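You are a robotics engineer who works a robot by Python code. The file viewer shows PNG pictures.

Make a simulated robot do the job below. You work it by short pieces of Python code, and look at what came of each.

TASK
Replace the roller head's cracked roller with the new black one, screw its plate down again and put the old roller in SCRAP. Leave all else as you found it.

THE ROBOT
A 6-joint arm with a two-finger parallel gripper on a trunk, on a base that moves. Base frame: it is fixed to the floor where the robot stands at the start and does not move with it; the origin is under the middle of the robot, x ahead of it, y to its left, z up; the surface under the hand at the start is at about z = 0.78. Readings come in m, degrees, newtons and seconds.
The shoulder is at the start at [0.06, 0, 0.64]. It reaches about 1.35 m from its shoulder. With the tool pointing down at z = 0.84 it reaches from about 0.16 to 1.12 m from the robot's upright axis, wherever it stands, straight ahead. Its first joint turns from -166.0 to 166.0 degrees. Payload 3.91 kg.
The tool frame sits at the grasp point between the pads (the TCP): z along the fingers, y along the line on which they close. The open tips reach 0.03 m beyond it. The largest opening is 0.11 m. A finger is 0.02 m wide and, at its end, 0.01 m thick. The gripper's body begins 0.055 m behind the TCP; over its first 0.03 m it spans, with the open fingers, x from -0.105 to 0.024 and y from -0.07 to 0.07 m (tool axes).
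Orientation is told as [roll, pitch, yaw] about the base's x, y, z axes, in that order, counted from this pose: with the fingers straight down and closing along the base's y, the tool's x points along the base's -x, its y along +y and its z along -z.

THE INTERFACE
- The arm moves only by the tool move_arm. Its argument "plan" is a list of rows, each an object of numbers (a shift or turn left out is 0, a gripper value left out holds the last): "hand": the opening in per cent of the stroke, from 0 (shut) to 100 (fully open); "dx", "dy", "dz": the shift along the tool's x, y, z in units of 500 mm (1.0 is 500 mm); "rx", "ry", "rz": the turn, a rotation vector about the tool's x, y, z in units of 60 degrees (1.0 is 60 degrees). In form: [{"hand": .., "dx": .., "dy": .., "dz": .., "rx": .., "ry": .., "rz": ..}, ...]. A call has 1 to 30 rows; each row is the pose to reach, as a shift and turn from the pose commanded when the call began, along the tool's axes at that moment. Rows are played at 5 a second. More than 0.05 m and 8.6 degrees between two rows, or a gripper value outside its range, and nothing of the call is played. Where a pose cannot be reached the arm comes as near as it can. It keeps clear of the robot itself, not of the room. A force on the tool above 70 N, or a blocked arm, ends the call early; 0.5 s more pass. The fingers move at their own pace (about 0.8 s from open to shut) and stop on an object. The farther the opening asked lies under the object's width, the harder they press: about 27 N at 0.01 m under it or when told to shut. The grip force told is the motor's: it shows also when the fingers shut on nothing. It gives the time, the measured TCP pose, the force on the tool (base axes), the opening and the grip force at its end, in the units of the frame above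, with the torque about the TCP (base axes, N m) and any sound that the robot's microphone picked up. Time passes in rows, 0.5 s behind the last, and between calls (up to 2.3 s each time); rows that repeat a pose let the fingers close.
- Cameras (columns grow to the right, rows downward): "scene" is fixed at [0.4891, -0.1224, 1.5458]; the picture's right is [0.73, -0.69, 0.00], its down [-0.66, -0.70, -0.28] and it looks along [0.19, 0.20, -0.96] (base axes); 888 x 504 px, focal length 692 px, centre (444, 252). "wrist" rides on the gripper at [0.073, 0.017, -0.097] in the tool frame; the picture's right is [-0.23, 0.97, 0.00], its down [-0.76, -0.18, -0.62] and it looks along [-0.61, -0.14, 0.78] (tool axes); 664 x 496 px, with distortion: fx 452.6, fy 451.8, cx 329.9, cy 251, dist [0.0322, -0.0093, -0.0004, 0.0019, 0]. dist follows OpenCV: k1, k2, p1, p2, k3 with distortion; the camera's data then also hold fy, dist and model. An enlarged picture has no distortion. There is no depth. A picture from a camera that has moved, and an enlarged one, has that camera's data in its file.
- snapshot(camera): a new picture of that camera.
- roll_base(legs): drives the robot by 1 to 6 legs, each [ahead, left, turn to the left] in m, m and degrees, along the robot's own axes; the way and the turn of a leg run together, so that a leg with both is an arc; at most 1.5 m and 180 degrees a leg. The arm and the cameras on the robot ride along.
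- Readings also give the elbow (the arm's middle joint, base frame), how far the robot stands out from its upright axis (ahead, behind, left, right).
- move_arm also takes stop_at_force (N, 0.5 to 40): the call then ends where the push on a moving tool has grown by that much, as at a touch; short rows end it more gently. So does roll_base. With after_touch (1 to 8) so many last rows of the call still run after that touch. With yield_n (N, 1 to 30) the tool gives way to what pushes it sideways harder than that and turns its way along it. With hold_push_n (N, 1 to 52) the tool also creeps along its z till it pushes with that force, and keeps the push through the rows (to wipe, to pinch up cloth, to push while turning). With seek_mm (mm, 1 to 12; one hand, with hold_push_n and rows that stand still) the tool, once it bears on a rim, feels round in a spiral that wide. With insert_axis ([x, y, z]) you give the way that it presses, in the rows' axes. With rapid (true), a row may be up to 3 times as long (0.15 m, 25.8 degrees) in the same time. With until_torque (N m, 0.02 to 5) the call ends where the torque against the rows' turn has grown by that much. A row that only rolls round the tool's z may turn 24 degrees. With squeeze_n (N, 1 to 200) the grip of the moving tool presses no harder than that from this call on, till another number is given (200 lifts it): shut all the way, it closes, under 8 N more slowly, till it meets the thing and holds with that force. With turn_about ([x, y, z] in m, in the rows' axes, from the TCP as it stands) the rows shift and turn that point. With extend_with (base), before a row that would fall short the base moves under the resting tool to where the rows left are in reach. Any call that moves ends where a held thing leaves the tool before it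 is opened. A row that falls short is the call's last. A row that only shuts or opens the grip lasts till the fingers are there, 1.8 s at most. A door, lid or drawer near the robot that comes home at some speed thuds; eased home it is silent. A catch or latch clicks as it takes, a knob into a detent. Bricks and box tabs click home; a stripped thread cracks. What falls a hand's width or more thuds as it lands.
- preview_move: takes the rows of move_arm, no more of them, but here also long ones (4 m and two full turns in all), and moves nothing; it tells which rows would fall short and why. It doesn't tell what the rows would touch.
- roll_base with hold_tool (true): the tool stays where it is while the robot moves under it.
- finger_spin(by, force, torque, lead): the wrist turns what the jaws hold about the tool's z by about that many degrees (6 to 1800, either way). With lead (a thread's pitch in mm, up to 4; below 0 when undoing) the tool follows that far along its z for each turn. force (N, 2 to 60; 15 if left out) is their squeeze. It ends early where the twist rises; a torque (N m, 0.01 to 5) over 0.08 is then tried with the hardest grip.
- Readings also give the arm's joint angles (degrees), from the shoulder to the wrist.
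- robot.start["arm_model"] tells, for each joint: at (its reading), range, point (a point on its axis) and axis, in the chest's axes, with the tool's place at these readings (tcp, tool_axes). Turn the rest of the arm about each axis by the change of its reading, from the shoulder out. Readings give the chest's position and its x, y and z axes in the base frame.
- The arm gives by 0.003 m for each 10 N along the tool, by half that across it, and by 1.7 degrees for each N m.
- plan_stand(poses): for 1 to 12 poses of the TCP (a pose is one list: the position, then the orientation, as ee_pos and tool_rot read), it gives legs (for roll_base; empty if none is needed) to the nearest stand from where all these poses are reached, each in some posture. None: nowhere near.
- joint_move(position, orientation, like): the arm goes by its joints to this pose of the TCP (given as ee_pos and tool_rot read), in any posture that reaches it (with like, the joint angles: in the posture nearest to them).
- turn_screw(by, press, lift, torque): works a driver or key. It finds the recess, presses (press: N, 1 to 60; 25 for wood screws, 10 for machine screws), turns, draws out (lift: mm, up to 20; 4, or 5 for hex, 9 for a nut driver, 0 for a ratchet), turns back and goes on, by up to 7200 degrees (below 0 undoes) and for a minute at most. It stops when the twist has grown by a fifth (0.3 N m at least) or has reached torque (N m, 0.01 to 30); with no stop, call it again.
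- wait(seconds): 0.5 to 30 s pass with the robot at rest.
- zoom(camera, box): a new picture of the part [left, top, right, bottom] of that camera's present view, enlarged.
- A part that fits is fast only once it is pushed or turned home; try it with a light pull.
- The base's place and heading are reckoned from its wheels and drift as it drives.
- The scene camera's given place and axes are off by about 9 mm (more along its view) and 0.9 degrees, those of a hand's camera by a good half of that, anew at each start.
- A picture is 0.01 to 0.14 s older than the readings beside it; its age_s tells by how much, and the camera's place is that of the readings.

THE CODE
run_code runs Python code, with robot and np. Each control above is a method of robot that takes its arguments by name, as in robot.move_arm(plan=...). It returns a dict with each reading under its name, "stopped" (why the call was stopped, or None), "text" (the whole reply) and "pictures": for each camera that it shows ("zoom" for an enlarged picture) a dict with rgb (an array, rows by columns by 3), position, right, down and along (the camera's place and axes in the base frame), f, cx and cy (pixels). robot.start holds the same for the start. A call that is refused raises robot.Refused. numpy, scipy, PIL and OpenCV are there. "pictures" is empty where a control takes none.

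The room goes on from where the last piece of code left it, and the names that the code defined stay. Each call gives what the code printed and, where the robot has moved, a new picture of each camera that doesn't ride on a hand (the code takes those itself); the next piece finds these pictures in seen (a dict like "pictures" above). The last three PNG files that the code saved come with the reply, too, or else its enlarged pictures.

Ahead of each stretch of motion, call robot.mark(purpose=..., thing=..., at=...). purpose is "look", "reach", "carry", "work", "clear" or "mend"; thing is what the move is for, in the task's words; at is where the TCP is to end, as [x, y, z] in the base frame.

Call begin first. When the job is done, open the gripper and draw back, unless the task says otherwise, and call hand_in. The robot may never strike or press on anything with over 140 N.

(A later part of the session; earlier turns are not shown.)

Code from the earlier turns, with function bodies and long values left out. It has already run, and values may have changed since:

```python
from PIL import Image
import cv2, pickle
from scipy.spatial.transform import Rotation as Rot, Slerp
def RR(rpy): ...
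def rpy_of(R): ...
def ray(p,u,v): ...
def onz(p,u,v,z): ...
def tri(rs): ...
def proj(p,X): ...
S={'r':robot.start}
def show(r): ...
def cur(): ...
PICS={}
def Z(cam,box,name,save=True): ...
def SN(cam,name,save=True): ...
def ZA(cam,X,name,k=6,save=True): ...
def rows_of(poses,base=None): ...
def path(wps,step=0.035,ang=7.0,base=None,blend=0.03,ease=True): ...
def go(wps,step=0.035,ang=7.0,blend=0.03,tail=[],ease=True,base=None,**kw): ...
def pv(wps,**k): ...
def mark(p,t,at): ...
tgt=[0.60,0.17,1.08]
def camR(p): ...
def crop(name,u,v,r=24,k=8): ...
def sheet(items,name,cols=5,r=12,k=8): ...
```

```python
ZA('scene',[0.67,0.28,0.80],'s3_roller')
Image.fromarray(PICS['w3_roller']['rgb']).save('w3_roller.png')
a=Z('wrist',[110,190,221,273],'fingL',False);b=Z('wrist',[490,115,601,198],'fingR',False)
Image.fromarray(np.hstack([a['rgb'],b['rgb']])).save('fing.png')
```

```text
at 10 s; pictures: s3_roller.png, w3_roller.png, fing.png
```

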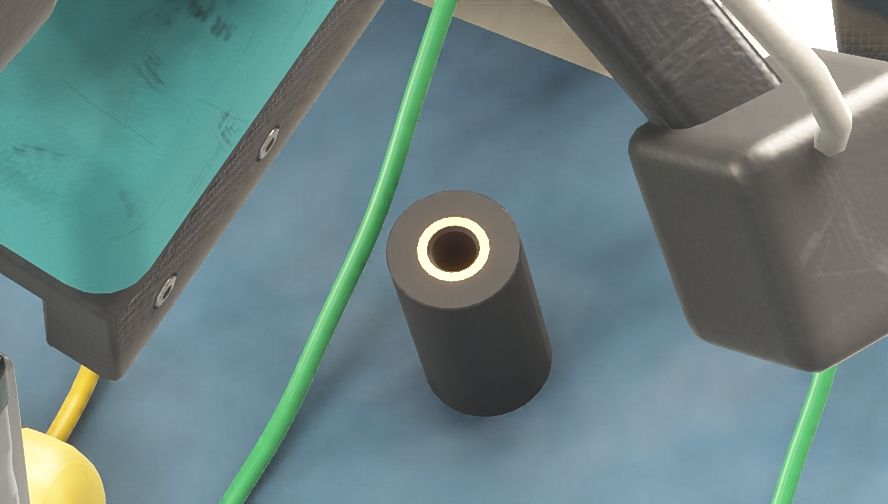

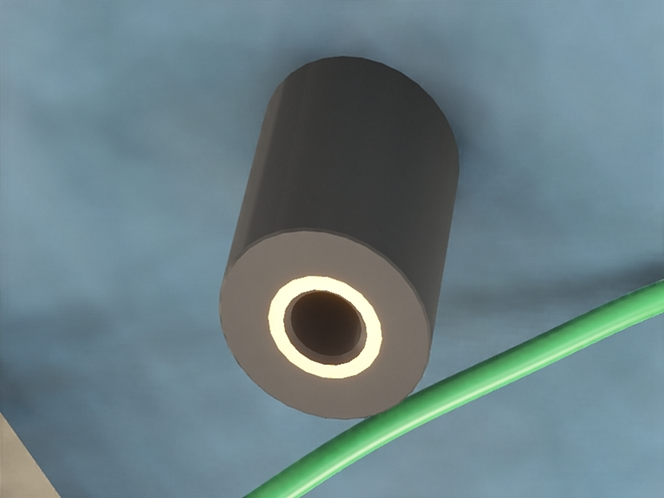

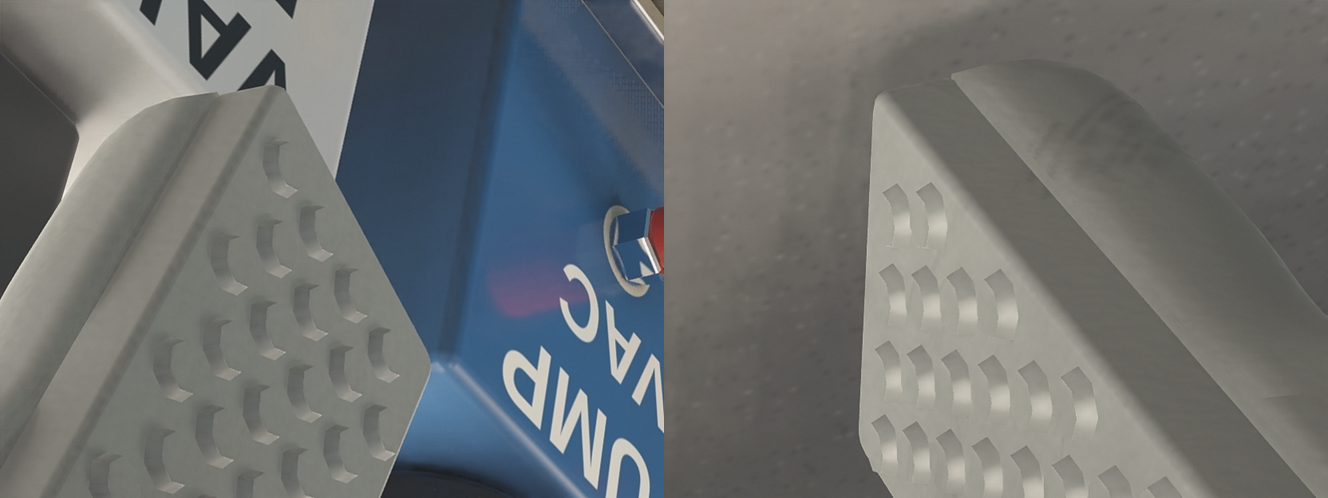

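```python
from scipy.optimize import least_squares
# pixel convention raw vs zoom
def reg(zn,rn):
    z=PICS[zn];r=PICS[rn];H,W=z['rgb'].shape[:2]
    uu,vv=np.meshgrid(np.arange(W)+.5,np.arange(H)+.5);x=(uu-z['cx'])/z['f'];y=(vv-z['cy'])/z.get('fy',z['f'])
    if r.get('dist') is not None:
        k1,k2,p1,p2,_=r['dist']; r2=x*x+y*y; s=1+k1*r2+k2*r2*r2
        x,y=x*s+2*p1*x*y+p2*(r2+2*x*x), y*s+p1*(r2+2*y*y)+2*p2*x*y
    w=cv2.remap(r['rgb'],(r['cx']+r['f']*x-.5).astype('f4'),(r['cy']+r.get('fy',r['f'])*y-.5).astype('f4'),cv2.INTER_CUBIC)
    g=lambda a:cv2.GaussianBlur(cv2.cvtColor(a,cv2.COLOR_RGB2GRAY).astype('f4'),(0,0),4)
    _,M=cv2.findTransformECC(g(z['rgb']),g(w),np.eye(2,3,dtype='f4'),cv2.MOTION_TRANSLATION); return M[:,2]*r['f']/z['f']
print(reg('w3_roller','w3'),reg('w3_tip','w3'),reg('fingR','w3'),reg('s3_roller','s3'), PICS['w3_tip'].keys())
OBS=[]
def ob(pic,sig=None,off=0,**k):
    for n,(u,v) in k.items(): OBS.append((pic,n,u+off,v+off,sig))
ob('s1_head',screwL=(283,125.5),screwR=(637,269),pinF=(438.5,242),pinBL=(417.5,118),pinBR=(544,169.5),plBL=(289,27),plBR=(705.5,194),plFR=(641,356),plFL=(219,183),bFL=(186,279),bFR=(605,453.5))
ob('s1_holder',holeL=(391,343),holeR=(496.5,384),boltL=(304.5,320.5),boltR=(578.5,427),fit=(274,94),pscrew=(103,140))
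ob('w0',off=.5,screwL=(380,128.3),screwR=(225.5,229.8),pinF=(281,161.2),pinBL=(344.6,185.3),holeR=(418.9,262.7),holeL=(458.2,242.6),boltR=(388.3,272.6),boltL=(490.2,220.4),bFL=(358.8,20.8),bFR=(189.8,151.6),bBL=(419.8,120),plBL=(425,157.6),plBR=(248.5,265),plFR=(187.6,209),plFL=(373.3,78))
ob('w1',off=.5,screwL=(189.8,269.7),pinBL=(180.6,293),holeR=(258,321.4),holeL=(278.8,310.3),boltR=(242.8,326.6),boltL=(296.8,297.3),bBL=(235.4,248),bFL=(188.2,205),fit=(350.6,319.2),pscrew=(365.6,284.3))
ob('w2_head',screwL=(230.5,113),screwR=(145.5,369.5),pinF=(145,239.5),pinBL=(251,211),holeL=(565.5,126),holeR=(522,204.5),boltL=(600,45),boltR=(486,251.5),bFR=(43,276),plFL=(171,58),plBL=(330,97),plBR=(213,396),plFR=(81,374))
ob('w1_roller',roller=(345.5,329));ob('w3_roller',roller=(325.5,327));ob('s3_roller',roller=(453.5,249))
ob('w1_drv',sig=.002,dhole=(155,265));ob('w3_drv',sig=.002,dhole=(289,120));ob('s0',sig=.0015,dhole=(248.3,132.7),dtip=(118.6,84.1));ob('w3_tip',sig=.001,dtip=(392,413))
X0t=np.array([0.0733,0.0172,-0.097])
X0R=Rot.from_matrix(np.array([PICS[n]['tcp'][1].T@camR(PICS[n]) for n in ['w0','w1','w2','w3']])).mean().as_matrix()
def nrm(p,u,v):
    o,d=ray(p,u,v); c=np.linalg.solve(camR(p),d); return c[:2]/c[2]
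def orth(M): return Rot.from_matrix(M).as_matrix()
rv=lambda a: Rot.from_rotvec(a).as_matrix()
CAL={}
def BA(sp=0.0005,sr=0.001,verbose=True,extra=None):
    names=sorted({o[1] for o in OBS}); views=sorted({tuple(PICS[o[0]]['position']) for o in OBS if PICS[o[0]]['cam']=='wrist'})
    P0=np.array([tri([ray(PICS[o[0]],o[2],o[3]) for o in OBS if o[1]==n])[0] for n in names])
    D=[(PICS[o[0]]['cam'],np.array(PICS[o[0]]['position']),orth(camR(PICS[o[0]])),names.index(o[1]),nrm(PICS[o[0]],o[2],o[3]),o[4] or np.hypot(0.4/PICS[o[0]]['f'],0.0003)) for o in OBS]
    nv=len(views)
    def res(x):
        he=x[:6];sc=x[6:12];V=x[12:12+6*nv].reshape(-1,6);P=x[12+6*nv:].reshape(-1,3);out=[]
        Rh=rv(he[3:]);Rs=rv(sc[3:]);RV=Rot.from_rotvec(V[:,3:]).as_matrix()
        for cam,o,R,i,m,s in D:
            if cam=='wrist':
                j=views.index(tuple(o)); oo=o+R@he[:3]+V[j,:3]; Rr=RV[j]@R@Rh
            else: oo=o+R@sc[:3]; Rr=R@Rs
            c=Rr.T@(P[i]-oo); out+=list((c[:2]/c[2]-m)/s)
        out+=list(he[:3]/0.004)+list(he[3:]/0.007)+list(sc[:3]/0.009)+list(sc[3:]/0.012)+list(V[:,:3].ravel()/sp)+list(V[:,3:].ravel()/sr)
        Q=dict(zip(names,P))
        for grp in [('screwL','screwR'),('plBL','plBR','plFR','plFL'),('holeL','holeR'),('boltL','boltR'),('bFL','bFR','bBL'),('pinF','pinBL','pinBR')]:
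            g=[Q[n][2] for n in grp if n in Q]; out+=list((np.array(g)-np.mean(g))/0.0001)
        if extra: out+=list(extra(Q,he,sc))
        return np.array(out)
    s=least_squares(res,np.r_[np.zeros(12+6*nv),P0.ravel()],x_scale=0.001)
    x=s.x; sd=np.sqrt(np.diag(np.linalg.inv(s.jac.T@s.jac)))
    CAL.update(he=x[:6],sc=x[6:12],V=dict(zip(views,x[12:12+6*nv].reshape(-1,6))),P=dict(zip(names,x[12+6*nv:].reshape(-1,3))))
    print('chi2',2*s.cost,'dof',len(s.fun)-len(x));print('he',x[:6],sd[:6]);print('sc',x[6:12],sd[6:12])
    if verbose:
        for k,v in CAL['V'].items(): print(np.array(k),v)
        for n,e in zip(names,sd[12+6*nv:].reshape(-1,3)): print(n,CAL['P'][n],e)
    for i,o in enumerate(OBS):
        if np.abs(s.fun[2*i:2*i+2]).max()>2.5: print('big',o,s.fun[2*i:2*i+2])
ob('w2_head',sig=.0015,pinBR=(215.5,300.5))
BA()
def C(n):
    p=dict(PICS[n] if isinstance(n,str) else n); R=orth(camR(p)); o=np.array(p['position'])
    if np.linalg.norm(o-[0.4891,-0.1224,1.5458])>1e-3:
        V=CAL['V'].get(tuple(o),np.zeros(6)); oo=o+R@CAL['he'][:3]+V[:3]; Rr=rv(V[3:])@R@rv(CAL['he'][3:])
    else: oo=o+R@CAL['sc'][:3]; Rr=R@rv(CAL['sc'][3:])
    p.update(position=oo,right=Rr[:,0],down=Rr[:,1],along=Rr[:,2]); return p
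def CT(n):
    p=dict(PICS[n] if isinstance(n,str) else n); Rr=X0R@rv(CAL['he'][3:]); p.update(position=X0t+X0R@CAL['he'][:3],right=Rr[:,0],down=Rr[:,1],along=Rr[:,2]); return p
for n,u,v in [('fingL',283,87),('fingL',433,362),('fingR',874-664,95),('fingR',859-664,442)]: print(n,onz(CT(n),u,v,0.03))
```

```text
[0.0681 0.1129] [0.0732 0.0847] [0.0963 0.2782] [ 0.0569 -0.0342] dict_keys(['position', 'right', 'down', 'along', 'f', 'cx', 'cy', 'age_s', 'rgb', 'cam', 'tcp'])
chi2 35.02715317334236 dof 81
he [-0.0042 -0.0049  0.0058  0.0021  0.0058 -0.0055] [0.001  0.0016 0.0015 0.0023 0.0025 0.0028]
sc [-0.0042  0.0001  0.007   0.0112  0.0067 -0.0027] [0.0029 0.0026 0.0031 0.0031 0.0035 0.0028]
[0.4548 0.2374 1.1686] [-0.0002  0.0001 -0.0002  0.0003  0.0005  0.0001]
[0.5097 0.215  1.2261] [ 0.0004 -0.     -0.0001  0.0001 -0.0003 -0.0001]
[0.6014 0.0506 1.0569] [-0.0002 -0.0003  0.0001 -0.0003 -0.      0.0001]
[0.6124 0.0747 1.1551] [ 0.0001  0.0002  0.0001  0.0003 -0.0001  0.    ]
bBL [0.7167 0.0754 0.7888] [0.0008 0.0008 0.0023]
bFL [0.656  0.0494 0.7888] [0.0007 0.0007 0.0022]
bFR [ 0.7057 -0.0668  0.7888] [0.0009 0.001  0.0023]
boltL [0.8046 0.1174 0.7833] [0.0009 0.0009 0.0023]
boltR [0.8377 0.0399 0.7833] [0.0011 0.0011 0.0023]
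dhole [0.5776 0.3002 0.8091] [0.0008 0.001  0.003 ]
dtip [0.5058 0.4745 0.7847] [0.0016 0.0041 0.0048]
fit [0.8457 0.1727 0.7918] [0.0011 0.001  0.0026]
holeL [0.8149 0.0934 0.7894] [0.001  0.0009 0.0023]
holeR [0.8277 0.0639 0.7894] [0.001  0.001  0.0023]
pinBL [0.7195 0.0277 0.8428] [0.0008 0.0009 0.0022]
pinBR [ 0.7337 -0.0055  0.8428] [0.0009 0.001  0.0022]
pinF [ 0.699  -0.0008  0.8428] [0.0008 0.0009 0.0022]
plBL [0.7131 0.0702 0.8419] [0.0007 0.0008 0.0022]
plBR [ 0.7606 -0.0394  0.8419] [0.001  0.0011 0.0022]
plFL [0.6685 0.051  0.8419] [0.0007 0.0007 0.0022]
plFR [ 0.7157 -0.0589  0.8419] [0.0009 0.001  0.0022]
pscrew [0.802  0.199  0.7839] [0.001  0.001  0.0026]
roller [0.6733 0.2722 0.8222] [0.0007 0.0007 0.0025]
screwL [0.6912 0.0502 0.8454] [0.0007 0.0008 0.0022]
screwR [ 0.731  -0.0419  0.8454] [0.001  0.001  0.0022]
fingL [ 0.0118 -0.0555  0.03  ]
fingL [-0.0068 -0.0555  0.03  ]
fingR [0.0116 0.0543 0.03  ]
fingR [-0.0074  0.0543  0.03  ]
at 10 s; pictures: none, as the robot has not moved
```

```python
FC=[nrm(PICS[n],u,v) for n,u,v in [('fingL',283,87),('fingL',433,362),('fingR',874-664,95),('fingR',859-664,442)]]
def extra(Q,he,sc):
    o=X0t+X0R@he[:3]; R=X0R@rv(he[3:]); pts=[]
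    ds=[R@np.r_[m,1] for m in FC]; ds=np.array([d/d[2] for d in ds])
    t=0.1103/((ds[2,1]+ds[3,1]-ds[0,1]-ds[1,1])/2); pts=o+ds*t; S['fp']=pts
    return [pts[:,0].mean()/0.0004,pts[:,1].mean()/0.0003,(pts[0,2]-0.03)/0.001,(pts[0,0]+pts[1,0]-pts[2,0]-pts[3,0])/2/0.0003]
BA(extra=extra);print(S['fp'])
for n,u,v in [('s1',369,275),('w1',189,104)]: print(onz(C(n),u,v,0.78))
print('mat corner',tri([ray(C('s1'),369,275),ray(C('w1'),189,104)]),tri([ray(C('s1_holder'),116,222),ray(C('w1'),347,275)]))
z=Z('wrist',[275,55,405,175],'w3_handle')
```

```text
chi2 41.6823870315512 dof 85
he [-0.0032 -0.0031  0.0061  0.0048  0.0062 -0.0086] [0.0005 0.0007 0.0007 0.0019 0.0021 0.0016]
sc [-0.0025 -0.0028  0.007   0.0088  0.0045 -0.0049] [0.0026 0.0019 0.0022 0.0026 0.0032 0.0022]
[0.4548 0.2374 1.1686] [-0.0004 -0.0001 -0.0001  0.      0.0006 -0.0001]
[0.5097 0.215  1.2261] [ 0.0006  0.0003 -0.0001  0.0002 -0.0005  0.0004]
[0.6014 0.0506 1.0569] [-0.0006 -0.0002  0.0002 -0.      0.0001  0.0002]
[0.6124 0.0747 1.1551] [ 0.0004  0.0001  0.0001  0.0002 -0.0005 -0.0003]
bBL [0.717  0.0761 0.7898] [0.0007 0.0006 0.0014]
bFL [0.6566 0.05   0.7898] [0.0006 0.0005 0.0014]
bFR [ 0.7065 -0.0659  0.7898] [0.0008 0.0008 0.0014]
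boltL [0.8048 0.1183 0.7839] [0.0008 0.0007 0.0015]
boltR [0.8381 0.0411 0.7839] [0.001  0.0008 0.0015]
dhole [0.5776 0.3002 0.8104] [0.0007 0.0009 0.0022]
dtip [0.5051 0.4755 0.7839] [0.0014 0.0041 0.0042]
fit [0.8457 0.1737 0.7923] [0.0011 0.0008 0.0018]
holeL [0.8152 0.0944 0.79  ] [0.0009 0.0007 0.0015]
holeR [0.828  0.0649 0.79  ] [0.0009 0.0007 0.0015]
pinBL [0.7201 0.0286 0.8438] [0.0007 0.0006 0.0013]
pinBR [ 0.7344 -0.0046  0.8438] [0.0008 0.0007 0.0013]
pinF [0.6997 0.     0.8438] [0.0007 0.0006 0.0013]
plBL [0.7136 0.071  0.8428] [0.0006 0.0005 0.0013]
plBR [ 0.7613 -0.0383  0.8428] [0.0009 0.0008 0.0013]
plFL [0.6692 0.0516 0.8428] [0.0006 0.0005 0.0013]
plFR [ 0.7166 -0.0579  0.8429] [0.0008 0.0008 0.0013]
pscrew [0.8019 0.1998 0.7846] [0.001  0.0007 0.0018]
roller [0.6732 0.2725 0.8233] [0.0006 0.0006 0.0015]
screwL [0.6919 0.0509 0.8464] [0.0006 0.0005 0.0013]
screwR [ 0.7318 -0.0409  0.8464] [0.0008 0.0007 0.0013]
[[ 0.0099 -0.0553  0.0298]
 [-0.0088 -0.0551  0.0298]
 [ 0.01    0.0551  0.0298]
 [-0.009   0.0551  0.0298]]
[0.5697 0.0851 0.78  ]
[0.5671 0.0865 0.78  ]
mat corner (array([0.569 , 0.0856, 0.777 ]), [0.001, 0.001]) (array([0.7891, 0.1805, 0.7772]), [0.0003, 0.0003])
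at 10 s; pictures: w3_handle.png
```

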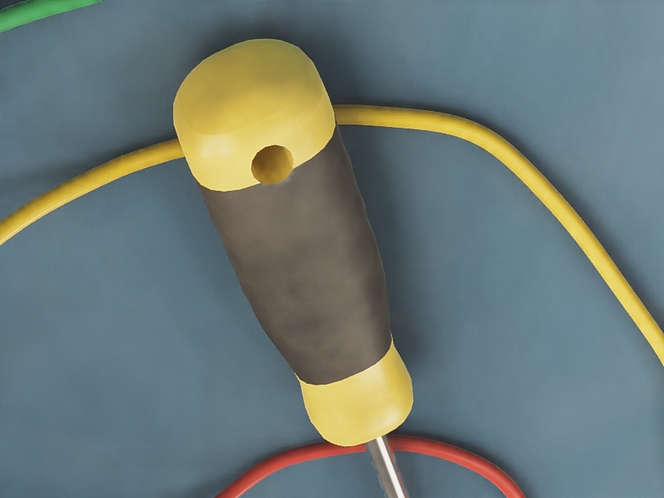

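```python
zs=lambda u,v:(72.6+u/2.653,v/2.653)
def dist_ray_line(r,A,d):
    o,e=r; n=np.cross(e,d); n/=np.linalg.norm(n); s=np.linalg.lstsq(np.array([d,-e]).T,o-A,rcond=None)[0][0]; return (o-A)@n,s
ax=[ray(C('w3_tip'),272,100),ray(C('w3_tip'),376,372),ray(C('s0'),*zs(298,290)),ray(C('s0'),*zs(147,232))]
prs=[(ray(C('w1_drv'),117,180),ray(C('w1_drv'),197,317)),(ray(C('w1_drv'),410,1),ray(C('w1_drv'),470,108)),(ray(C('w1_drv'),260,76),ray(C('w1_drv'),342,218)),(ray(C('w3_handle'),182,150),ray(C('w3_handle'),332,98)),(ray(C('w3_handle'),298,374),ray(C('w3_handle'),392,340)),(ray(C('s0'),*zs(476,325)),ray(C('s0'),*zs(453,388)))]
def line(x):
    A=np.array([x[0],0.3002,x[1]]); d=np.array([np.cos(x[2])*np.cos(x[3]),np.sin(x[2])*np.cos(x[3]),np.sin(x[3])]); return A,d
def f(x):
    A,d=line(x); return [dist_ray_line(r,A,d)[0] for r in ax]+[(dist_ray_line(a,A,d)[0]+dist_ray_line(b,A,d)[0])/2 for a,b in prs]
s=least_squares(f,[0.578,0.795,1.96,0],x_scale=[.001,.001,.01,.01]); A,d=line(s.x); print(A,d,np.degrees(s.x[2:]),s.fun)
for a,b in prs: print(np.array(dist_ray_line(a,A,d)),np.array(dist_ray_line(b,A,d)))
print('tip',dist_ray_line(ray(C('w3_tip'),392,413),A,d),dist_ray_line(ray(C('s0'),118.6,84.1),A,d),'butt',dist_ray_line(ray(C('w1_drv'),85,292),A,d),'front',dist_ray_line(ray(C('w1_drv'),579,5),A,d))
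DA,Dd=A,d; Dn=np.cross([0,0,1],d)
for n,u,v in [('w1_drv',149,155),('w1_drv',146,60),('w1_drv',213,308),('w1_drv',260,395),('w3_handle',180,149),('w3_handle',120,165),('w3_handle',340,114),('w3_handle',420,116),('w3_tip',300,100)]:
    X=onz(C(n),u,v,0.7815); print(n,'hose along',(X-A)@d,'side',(X-A)@Dn)
print('roller bottom', [onz(C('w3_roller'),*q,0.78) for q in [(340,56),(459,155),(268,120)]])
```

```text
[0.5799 0.3002 0.7979] [-0.3936  0.9175 -0.057 ] [113.2189  -3.2675] [ 0.0002 -0.0001  0.0002 -0.0002  0.0001  0.0003 -0.0002 -0.     -0.0001
 -0.0003]
[-0.016  0.003] [0.0162 0.0031]
[-0.0114  0.0646] [0.0121 0.065 ]
[-0.0164  0.0353] [0.016  0.0358]
[ 0.0163 -0.0032] [-0.0163 -0.0007]
[0.0116 0.0649] [-0.0117  0.0661]
[0.0145 0.0072] [-0.0152  0.007 ]
tip (np.float64(-0.00015867165123733585), np.float64(0.18715106960808287)) (np.float64(-0.0006124857124531214), np.float64(0.18876214294745916)) butt (np.float64(-0.0011190256235477738), np.float64(-0.013168898160248283)) front (np.float64(0.007539019499586084), np.float64(0.08928946343722975))
w1_drv hose along 0.011816413342909254 side 0.011927137103898288
w1_drv hose along 0.019440022780478003 side 0.02861448690000158
w1_drv hose along 0.009061258174570931 side -0.02496662925807112
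w1_drv hose along 0.00932019806550934 side -0.04922712983242386
w3_handle hose along 0.009908134710492508 side -0.020293805317338057
w3_handle hose along 0.009287598613904512 side -0.03404444511195922
w3_handle hose along 0.013284319216766323 side 0.01512124259026197
w3_handle hose along 0.01945464406311802 side 0.031393497054029953
w3_tip hose along 0.10701384090300331 side 0.0028148936477979222
roller bottom [array([0.6747, 0.2595, 0.78  ]), array([0.6601, 0.2717, 0.78  ]), array([0.6851, 0.2688, 0.78  ])]
at 10 s; pictures: none, as the robot has not moved
```

```python
YD=113.2
piv=DA+0.003*Dd
Rg=RR([0,-35,YD]); G=piv-0.020*Rg[:,2]
pre=G-0.06*Rg[:,2]
pv([(pre,Rg),(G,Rg),(G+[0,0,0.17],RR([0,45,YD])),(G+[0,0,0.2],RR([0,0,YD]))])
mark('reach','screwdriver',G)
go([(pre,Rg,48)])
SN('wrist','w4');SN('scene','s4',False)
def overlay(n,pts,name,tool=False):
    p=CT(n) if tool else C(n); im=p['rgb'].copy()
    for X in pts:
        u,v=proj(p,X); cv2.drawMarker(im,(int(u),int(v)),(255,0,255),cv2.MARKER_CROSS,8,1)
    Image.fromarray(im).save(name+'.png')
overlay('w4',[DA+s*Dd for s in (-0.0135,0.003,0.091,0.14,0.188)]+[piv+0.0163*Dn,piv-0.0163*Dn,CAL['P']['dhole']],'ov')
def toolpose(p=None):
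    p=p or S['wrist']; R=orth(camR(p))@X0R.T; return np.array(p['position'])-R@X0t,R
t,R=toolpose(); print(pre,t,rpy_of(R))
```

```text
every row is in reach
t 11.7 pos [0.5974, 0.2611, 0.8635] rot [0.0, -35.1, 113.0] F [-0.2, -0.8, -0.4] T [0.03, 0.05, 0.01] w 0.0533 g 0.0 j [-14.7, 3.9, 0.0, 111.8, 36.3, 73.6, -111.9] stopped None
{"joints allow a turn about the tool's z of": [280.0, -60.0]}
[0.5968 0.2608 0.8633] [0.5958 0.2614 0.8621] [ -0.0113 -35.0826 113.0638]
at 12 s; pictures: scene, w4.png, ov.png
```

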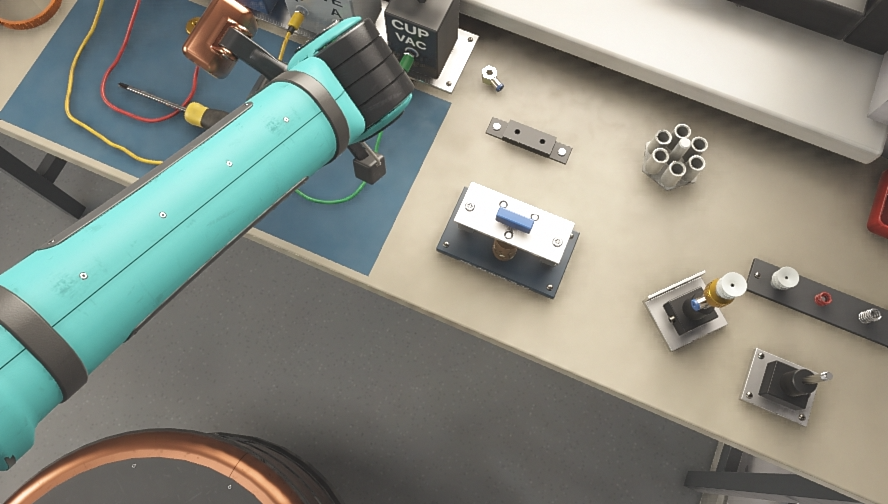

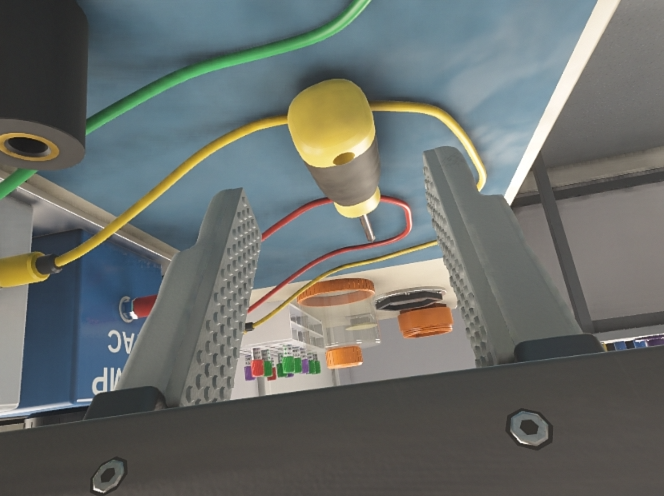

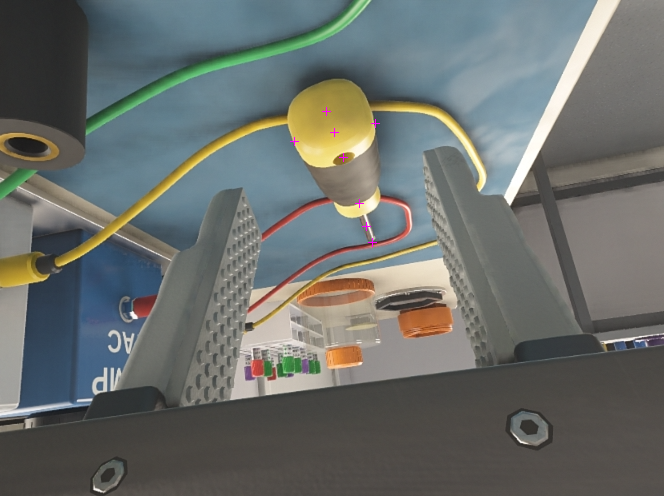

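```python
ob('w4',sig=.002,roller=(26.5,148),dhole=(343.5,157.5))
BA(extra=extra,verbose=False); print(CAL['P']['roller'],CAL['P']['dhole'])
LOG=[]
def tp():
    SN('wrist','_',False); t,R=toolpose(); return t,R
def go(wps,step=0.035,ang=7.0,blend=0.03,tail=[],ease=True,base=None,**kw):
    base=base or tp()
    ps=(path(wps,step,ang,base,blend,ease) if wps else [])+list(tail)
    assert len(ps)<=30,len(ps)
    r=robot.move_arm(plan=rows_of(ps,base),**kw); S['cmd']=(np.array(ps[-1][0]),ps[-1][1])
    show(r); t,R=tp(); print('  campose',t,rpy_of(R).round(2),'err mm',((t-S['cmd'][0])*1000).round(1),'ee err',((cur()[0]-S['cmd'][0])*1000).round(1))
    return r
def show(r):
    S['r']=r
    print('t',r['clock'],'pos',r['ee_pos'],'rot',r['tool_rot'],'F',r['wrist_force'],'T',r['wrist_torque'],'w',r['gripper_width'],'g',r['grasp_force'],'j',r['joint angles'],'stopped',r['stopped'])
    ex={k:v for k,v in r.items() if k not in robot.start and not k.startswith('joints allow')}
    if ex: print('  ',ex)
    return r
r=go([(G,Rg)],step=0.012,stop_at_force=6)
SN('wrist','w5');
```

```text
chi2 42.34588524113768 dof 89
he [-0.0033 -0.003   0.0059  0.0047  0.0066 -0.0087] [0.0004 0.0007 0.0006 0.0015 0.002  0.0015]
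sc [-0.0023 -0.0027  0.0067  0.0091  0.0042 -0.0053] [0.0026 0.0019 0.0021 0.0025 0.0031 0.002 ]
[0.673  0.2725 0.8237] [0.5775 0.3004 0.8102]
t 14.5 pos [0.5848, 0.2913, 0.8151] rot [0.1, -35.1, 112.9] F [-0.8, 0.2, 0.3] T [0.0, 0.0, -0.01] w 0.0533 g 0.1 j [-17.9, 5.5, 0.0, 115.3, 38.1, 67.9, -112.7] stopped None
  campose [0.585  0.2926 0.8152] [ -0.01 -35.13 112.95] err mm [1.7 0.2 1.1] ee err [ 1.5 -1.1  1. ]
at 14 s; pictures: scene, w5.png
```

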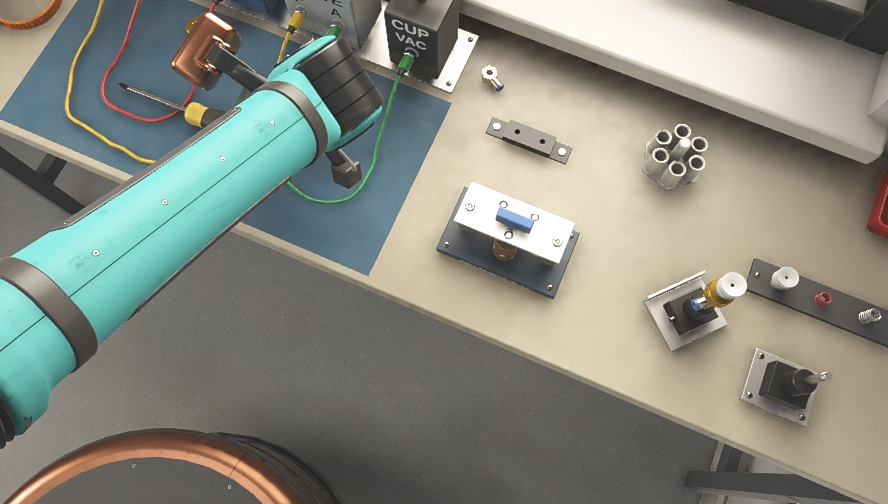

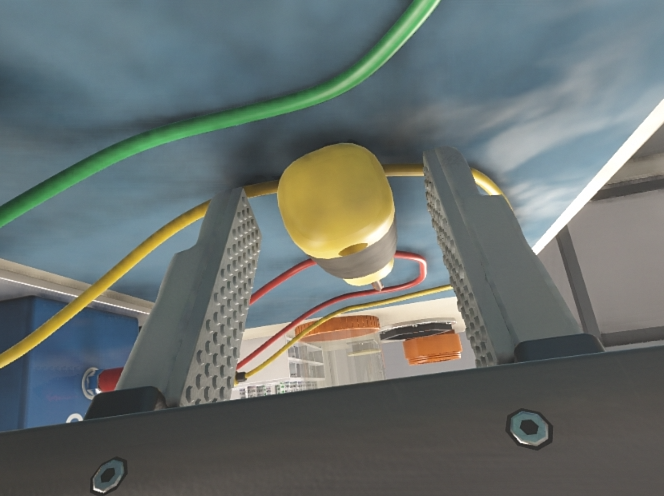

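```python
def tp():
    SN('wrist','_',False); t,R=toolpose(); t2,R2=cur()
    return (t+t2)/2,Rot.from_matrix(np.array([R,R2])).mean().as_matrix()
def go(wps,step=0.035,ang=7.0,blend=0.03,tail=[],ease=True,base=None,**kw):
    base=base or tp()
    ps=(path(wps,step,ang,base,blend,ease) if wps else [])+list(tail)
    assert len(ps)<=30,len(ps)
    r=robot.move_arm(plan=rows_of(ps,base),**kw); S['cmd']=(np.array(ps[-1][0]),ps[-1][1])
    show(r); t,R=tp(); print('  mean pose',t,rpy_of(R).round(2),'cam err mm',((toolpose()[0]-S['cmd'][0])*1000).round(1),'ee err',((cur()[0]-S['cmd'][0])*1000).round(1))
    return r
G2=G+[0,0,-0.0005]
r=go([],tail=[(G2,Rg,0)]*4)
SN('wrist','w6');
```

```text
t 15.4 pos [0.5835, 0.2929, 0.8165] rot [-0.1, -35.3, 113.3] F [2.5, 0.1, 5.7] T [0.12, -0.06, -0.12] w 0.0312 g 27.1 j [-17.9, 5.4, 0.0, 115.3, 38.2, 68.1, -113.0] stopped None
   {'mean force': [2.44, 0.33, 5.34]}
  mean pose [0.5842 0.2927 0.8161] [ -0.17 -35.27 113.42] cam err mm [1.5 0.2 2.1] ee err [0.2 0.5 2.9]
at 15 s; pictures: scene, w6.png
```

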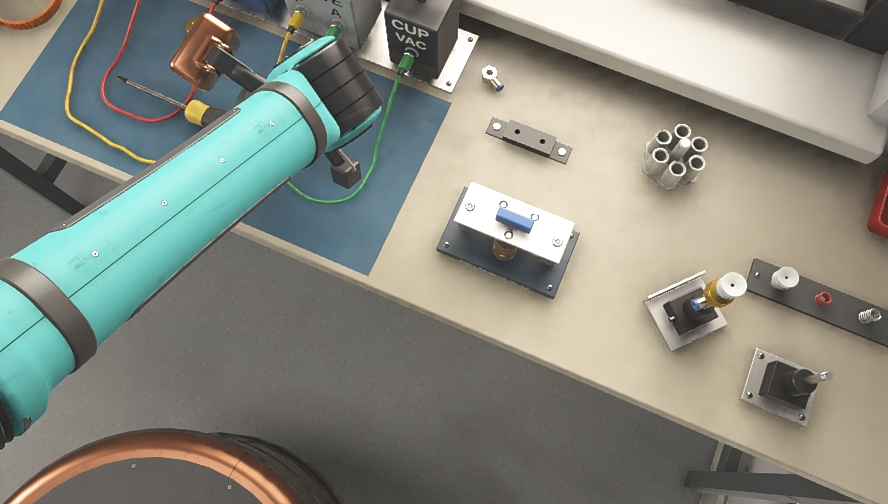

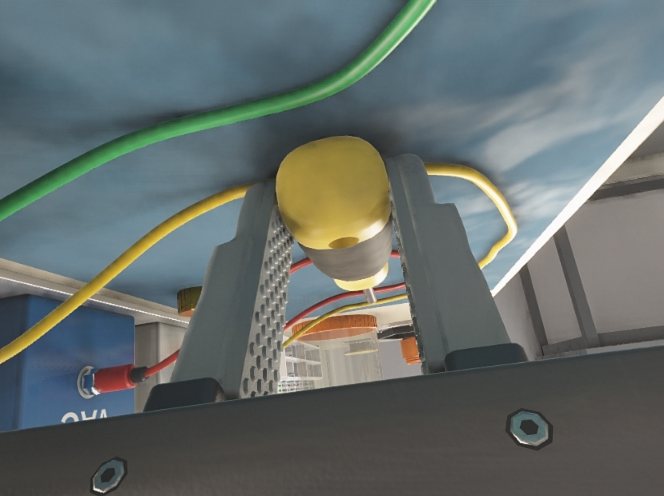

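```python
ZP=0.021
def atp(P,rpy,zp=None,hand=None):
    R=RR(rpy); return (np.array(P)-(ZP if zp is None else zp)*R[:,2],R,hand)
t,R=tp(); P0=t+ZP*R[:,2]
w=[atp(P0+[0,0,0.04],[0,-35,YD]),atp([0.60,0.23,0.955],[0,5,YD]),atp([0.632,0.122,0.985],[0,48,YD])]
pv(w); print([onz(C('s1'),*q,0.78) for q in [(335,202),(360,188),(372,165)]])
mark('carry','screwdriver',w[-1][0])
r=go(w,step=0.03,ang=6)
SN('wrist','w7');SN('scene','s7',False);
```

```text
every row is in reach
[array([0.599 , 0.1788, 0.78  ]), array([0.632 , 0.1721, 0.78  ]), array([0.6618, 0.1846, 0.78  ])]
t 19.4 pos [0.6264, 0.1379, 0.9974] rot [0.2, 48.0, 113.4] F [0.6, -0.5, -1.5] T [-0.01, 0.01, -0.01] w 0.0312 g 26.9 j [-28.9, -1.3, 0.0, 106.3, -48.2, 84.1, -75.1] stopped None
  mean pose [0.6258 0.1377 0.9969] [  0.14  48.04 113.35] cam err mm [-0.7  1.1 -2.6] ee err [ 0.5  1.6 -1.7]
at 19 s; pictures: scene, w7.png
```

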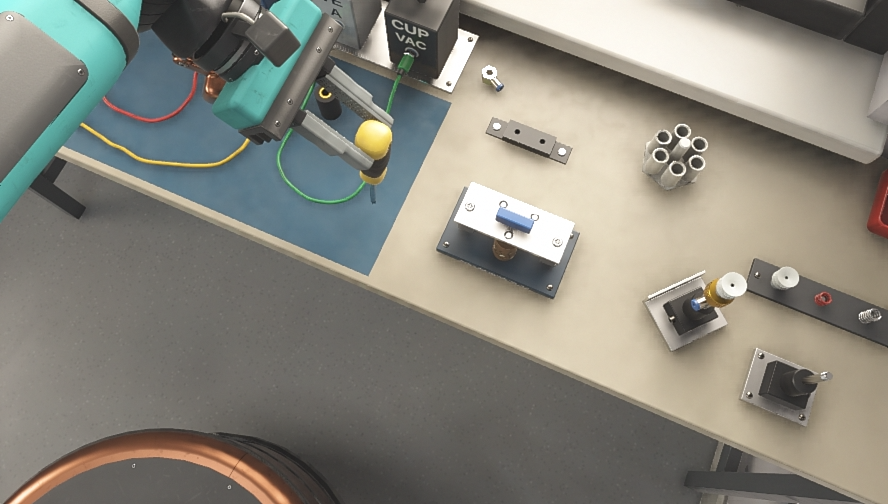

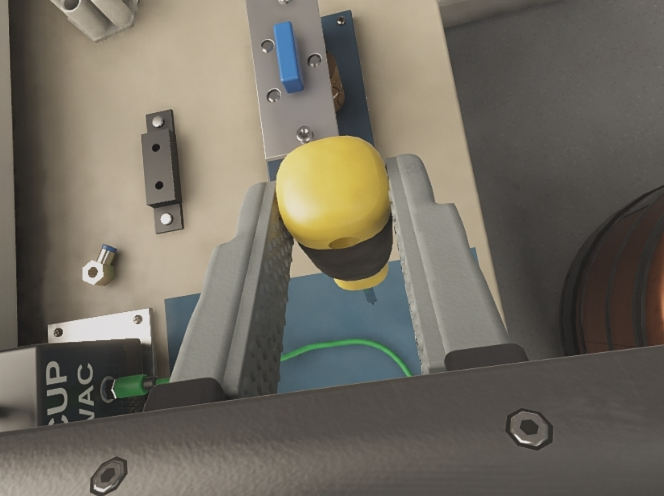

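```python
Z('wrist',[190,0,420,172],'w7_head');Z('wrist',[40,105,300,335],'w7_holder')
a=Z('wrist',[315,250,426,333],'w7_tip',False);b=Z('scene',[290,115,458,210],'s7_drv',False)
def side(names,out):
    ims=[PICS[n]['rgb'] for n in names]; H=max(i.shape[0] for i in ims)
    Image.fromarray(np.hstack([np.pad(i,((0,H-i.shape[0]),(0,0),(0,0))) for i in ims])).save(out+'.png')
side(['s7_drv','w7_tip'],'sd')
```

```text
at 19 s; pictures: w7_head.png, w7_holder.png, sd.png
```

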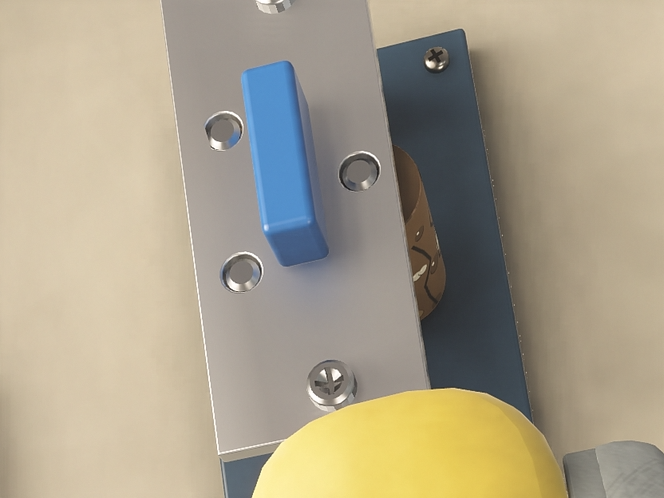

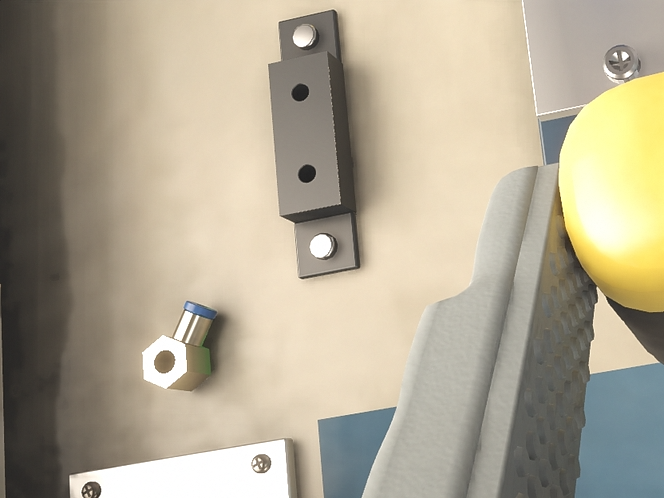

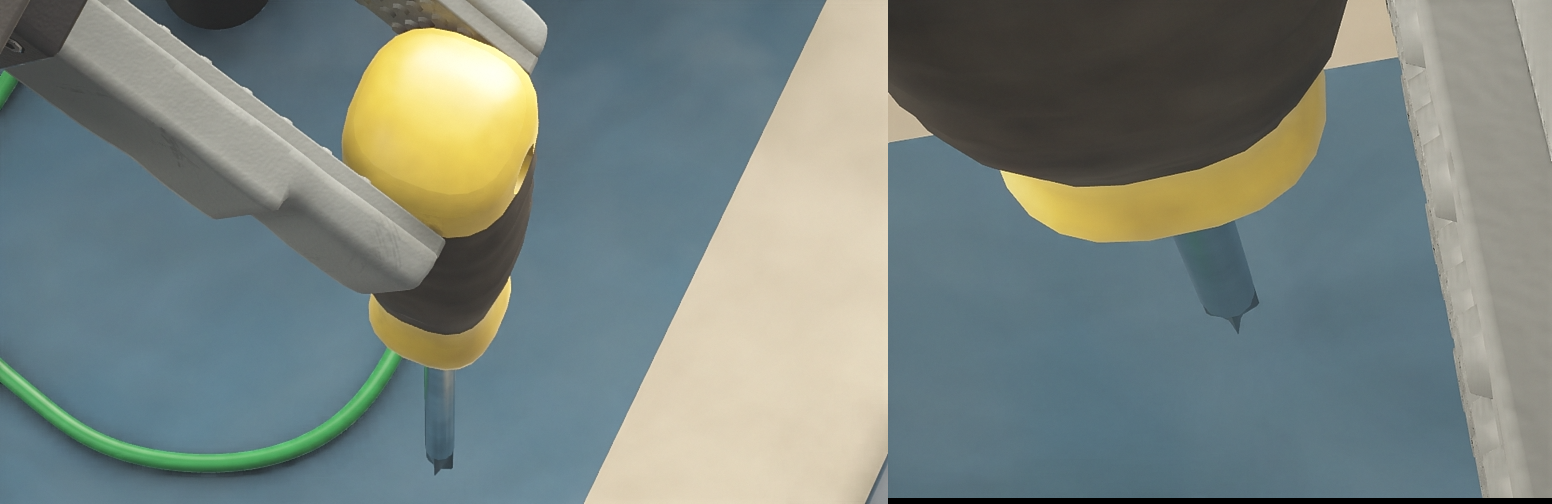

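```python
ob('w7_head',screwL=(330.5,380.5),pinF=(360,171.5),pinBL=(241,271.5),pinBR=(223.5,130.5),plBL=(218,454),bFR=(435.5,57))
ob('w7_holder',holeR=(300,92),holeL=(307,173),boltR=(303.5,35),boltL=(321,246),fit=(164.5,362),pscrew=(260,464))
BA(sp=0.0007,extra=extra)
t,R=tp()
tip,e=tri([ray(C('s7_drv'),439.5,467),ray(C('w7_tip'),1235-888,312)]);print('tip',tip,e,'tool',R.T@(tip-t))
b,e=tri([ray(C('s7_drv'),441,135),ray(C('w7'),333.5,193)]);print('butt cap',b,e,'tool',R.T@(b-t))
def ony(p,u,v,y=0):
    o,d=ray(p,u,v); return o+d*(y-o[1])/d[1]
o,d=ray(CT('w7_tip'),1235-888,312)
for L in (0.30,0.32,0.34): print(o+d*L)
o,d=ray(CT('w7'),333.5,193)
for L in (0.13,0.135,0.14): print(o+d*L)
```

```text
chi2 55.966227250430464 dof 113
he [-0.0031 -0.0025  0.0054  0.004   0.0059 -0.0084] [0.0003 0.0005 0.0005 0.001  0.0011 0.0015]
sc [-0.0018 -0.0025  0.006   0.0094  0.004  -0.0047] [0.0024 0.0017 0.0021 0.0022 0.0029 0.0017]
[0.4548 0.2374 1.1686] [-0.0006 -0.0001 -0.0002  0.0001  0.0006 -0.0002]
[0.5097 0.215  1.2261] [ 0.0009  0.0002 -0.0005  0.0001 -0.0005 -0.    ]
[0.6003 0.152  1.1158] [-0.0006  0.0005  0.0007 -0.      0.0003  0.0005]
[0.6014 0.0506 1.0569] [-0.0007 -0.0005  0.      0.0001  0.      0.0001]
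[0.6124 0.0747 1.1551] [ 0.0006 -0.      0.0001  0.     -0.0004 -0.0002]
[0.6253 0.1482 0.8993] [ 0.0004 -0.0002 -0.     -0.     -0.     -0.0001]
bBL [0.7172 0.0759 0.7905] [0.0007 0.0005 0.0012]
bFL [0.6567 0.0498 0.7906] [0.0005 0.0005 0.0012]
bFR [ 0.7067 -0.0662  0.7905] [0.0007 0.0008 0.0012]
boltL [0.8049 0.1181 0.7849] [0.0009 0.0005 0.0012]
boltR [0.8382 0.0408 0.7849] [0.001  0.0006 0.0012]
dhole [0.5778 0.3002 0.8108] [0.0006 0.0007 0.001 ]
dtip [0.5053 0.4756 0.7848] [0.0013 0.0042 0.0041]
fit [0.8458 0.1735 0.7932] [0.0011 0.0005 0.0013]
holeL [0.8152 0.094  0.7911] [0.0009 0.0005 0.0012]
holeR [0.828  0.0646 0.7911] [0.0009 0.0006 0.0012]
pinBL [0.7205 0.0282 0.8443] [0.0007 0.0006 0.0011]
pinBR [ 0.7344 -0.0048  0.8443] [0.0007 0.0007 0.0011]
pinF [ 0.6998 -0.0001  0.8443] [0.0006 0.0006 0.0011]
plBL [0.7139 0.0708 0.8435] [0.0006 0.0005 0.0011]
plBR [ 0.7615 -0.0387  0.8436] [0.0008 0.0008 0.0011]
plFL [0.6694 0.0514 0.8435] [0.0005 0.0005 0.0011]
plFR [ 0.7168 -0.0582  0.8436] [0.0007 0.0008 0.0011]
pscrew [0.8021 0.1996 0.7855] [0.0009 0.0005 0.0013]
roller [0.6733 0.2724 0.8242] [0.0005 0.0005 0.0009]
screwL [0.6921 0.0506 0.8472] [0.0006 0.0005 0.0011]
screwR [ 0.7319 -0.0412  0.8471] [0.0008 0.0008 0.0011]
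tip [0.6283 0.1417 0.7957] [0.0002, 0.0002] tool [-0.1514 -0.0042  0.1326]
butt cap [0.6323 0.1192 0.9865] [0.0003, 0.0003] tool [0.0054 0.0013 0.0215]
[-0.1387 -0.0043  0.121 ]
[-0.1528 -0.0055  0.1351]
[-0.1669 -0.0067  0.1493]
[0.0071 0.0003 0.0202]
[ 0.0045 -0.0002  0.0245]
[ 0.002  -0.0007  0.0288]
at 19 s; pictures: none, as the robot has not moved
```

```python
t,R=tp()
mark('work','screwdriver',[0.6283,0.1417,0.965])
r=go([(t+[0,0,-0.020],R)],step=0.002,ease=False,stop_at_force=2,squeeze_n=8)
SN('wrist','w8');SN('scene','s8',False)
a=Z('wrist',[315,250,426,333],'w8_tip',False);b=Z('scene',[290,125,458,220],'s8_drv',False);side(['s8_drv','w8_tip'],'sd')
```

```text
t 22.2 pos [0.6248, 0.137, 0.9818] rot [0.3, 48.2, 113.5] F [-1.1, -0.4, 1.7] T [-0.05, -0.02, 0.0] w 0.0316 g 8.5 j [-28.9, -1.0, 0.0, 107.7, -48.4, 83.0, -73.8] stopped stopped in row 11: the force on the tool changed by as much as was asked; the commanded pose now lies on the row's line, as far along as the tool got
   {'stopped in row 11': "the force on the tool changed by as much as was asked; the commanded pose now lies on the row's line, as far along as the tool got"}
  mean pose [0.6252 0.1376 0.9812] [  0.32  48.17 113.49] cam err mm [-0.2  0.5  3.6] ee err [-1.  -0.7  4.9]
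at 22 s; pictures: scene, w8.png, sd.png
```

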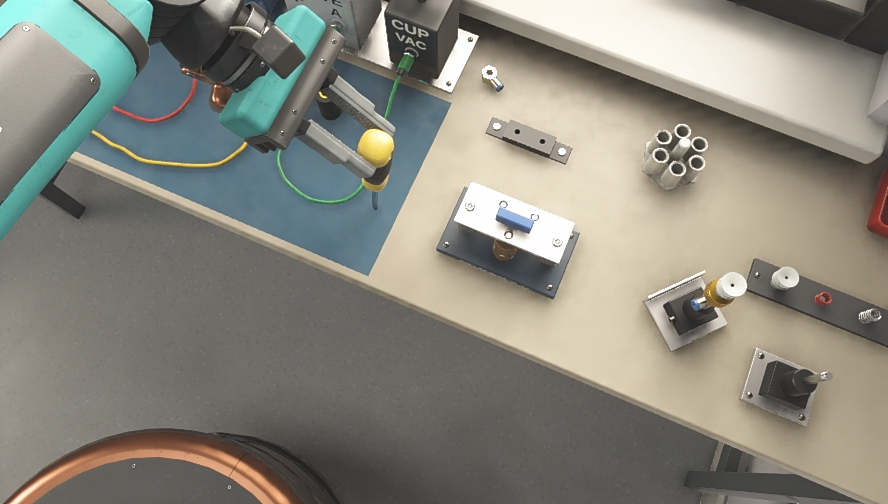

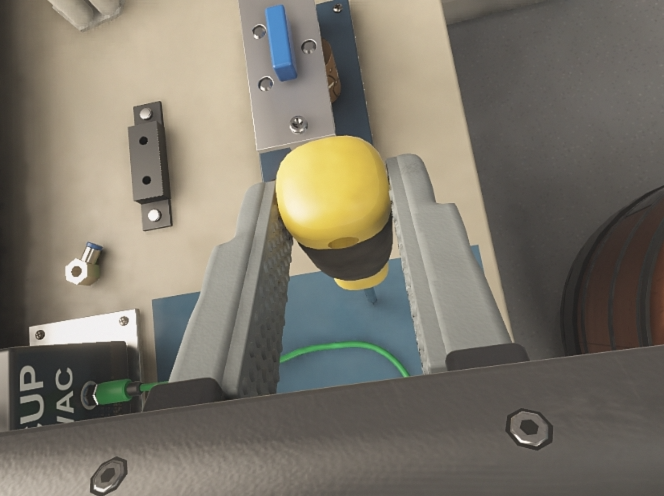

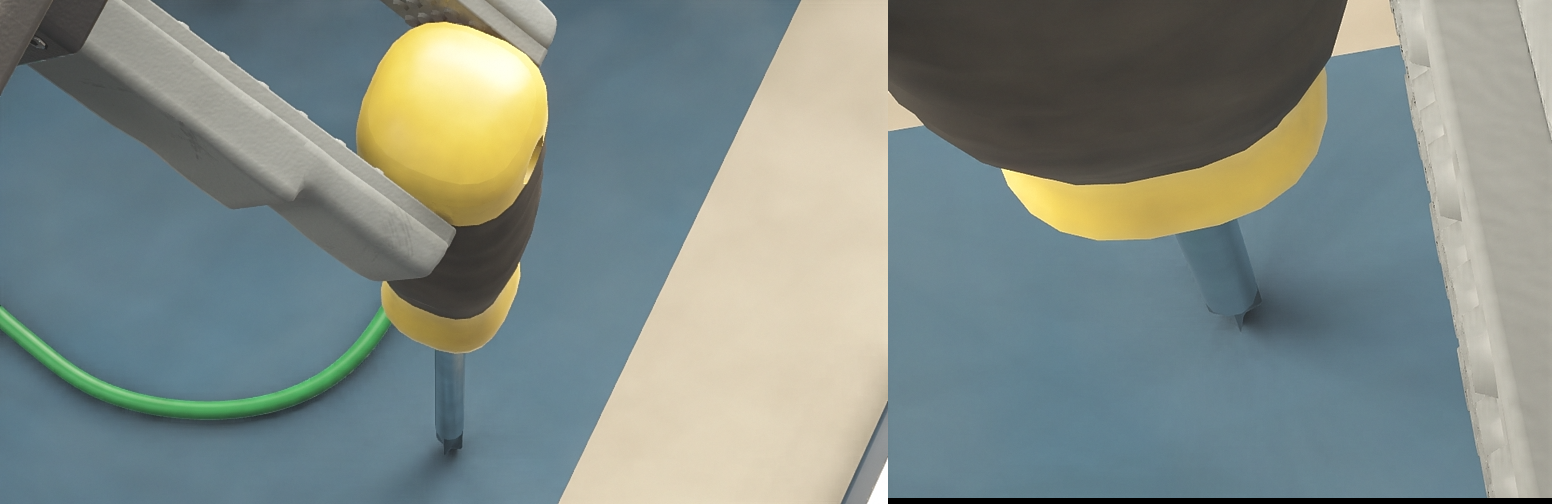

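```python
t,R=tp(); ZP=0.025
T,e=tri([ray(C('s8_drv'),450,450),ray(C('w8_tip'),1237-888,310)]);print(T,e)
P0=t+ZP*R[:,2]; L0=np.linalg.norm(P0-T); u0=(P0-T)/L0; print(P0,L0,u0)
def swing(s,dl):
    u=u0*(1-s)+np.array([0,0,1])*s; u/=np.linalg.norm(u)
    return atp(T+u*(L0-dl),[0,48*(1-s),YD])
ps=[swing(0.02,0.0015)]+[swing(s,0.0015+0.007*s) for s in np.linspace(0.08,0.5,6)]
r=go([],tail=ps)
SN('wrist','w9');SN('scene','s9',False);Z('scene',[290,125,458,220],'s9_drv');
```

```text
[0.6287 0.1411 0.7742] [0.0006, 0.0006]
[0.6325 0.1204 0.9645] 0.19141529858305764 [ 0.0195 -0.1077  0.994 ]
t 24.0 pos [0.6261, 0.1417, 0.9846] rot [-0.1, 24.5, 113.3] F [0.6, -0.8, 5.4] T [-0.08, -0.02, -0.02] w 0.0317 g 9.7 j [-22.3, -1.9, 0.0, 103.0, -25.0, 79.3, -86.1] stopped None
  mean pose [0.6264 0.1414 0.9847] [ -0.13  24.46 113.29] cam err mm [0.1 0.7 1.5] ee err [-0.5  1.3  1.4]
at 24 s; pictures: scene, w9.png, s9_drv.png
```

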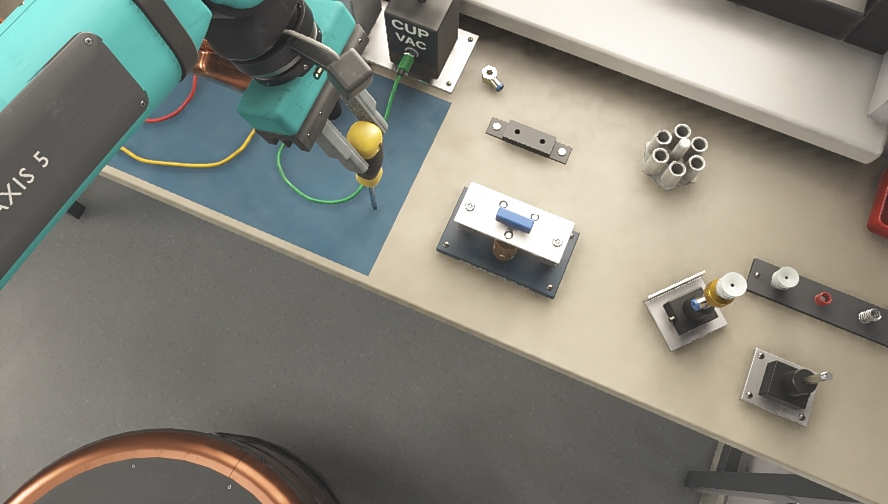

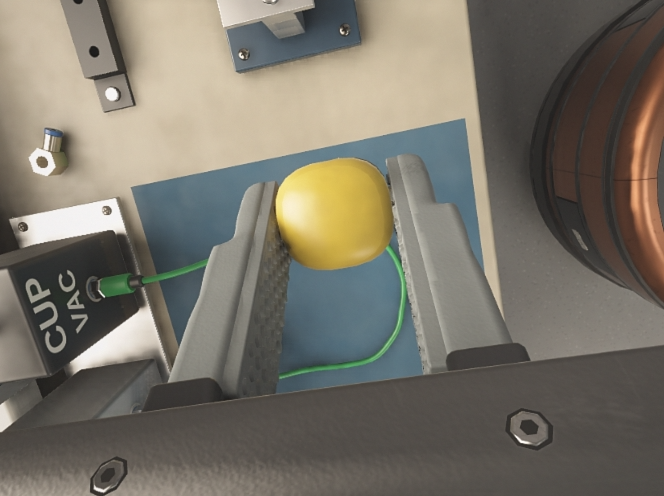

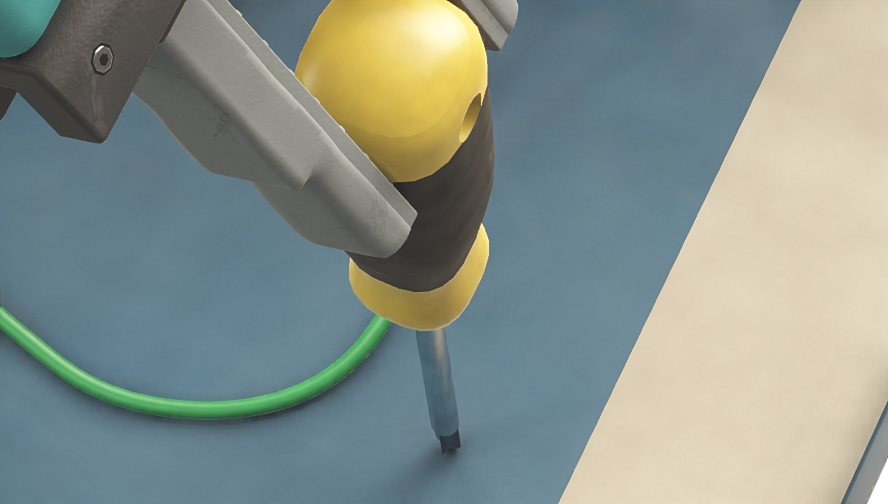

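```python
t,R=tp()
b,e=tri([ray(C('s9_drv'),391,79),ray(C('w9'),334.5,214)]);print('butt cap',b,e,'tool',R.T@(b-t), 'tip tool',R.T@(T-t))
base=S['cmd']
ps=[swing(s,0.0015+0.007*s) for s in np.linspace(0.57,1.0,6)]
r=go([],tail=ps,base=base)
SN('wrist','w10');SN('scene','s10',False);Z('scene',[270,105,470,220],'s10_drv');
```

```text
butt cap [0.6308 0.1334 0.9681] [0.0001, 0.0001] tool [ 0.0015 -0.0009  0.0188] tip tool [-0.086  -0.0016  0.1921]
t 25.7 pos [0.6286, 0.1411, 0.9839] rot [-0.1, 0.0, 113.3] F [-0.8, 0.7, 5.8] T [-0.06, -0.02, -0.01] w 0.0316 g 8.8 j [-13.9, -1.1, 0.0, 100.3, 0.0, 80.7, -99.3] stopped None
  mean pose [0.628  0.1403 0.9845] [ -0.08  -0.05 113.24] cam err mm [-1.3 -1.6  3. ] ee err [-0.1  0.   1.8]
at 26 s; pictures: scene, w10.png, s10_drv.png
```

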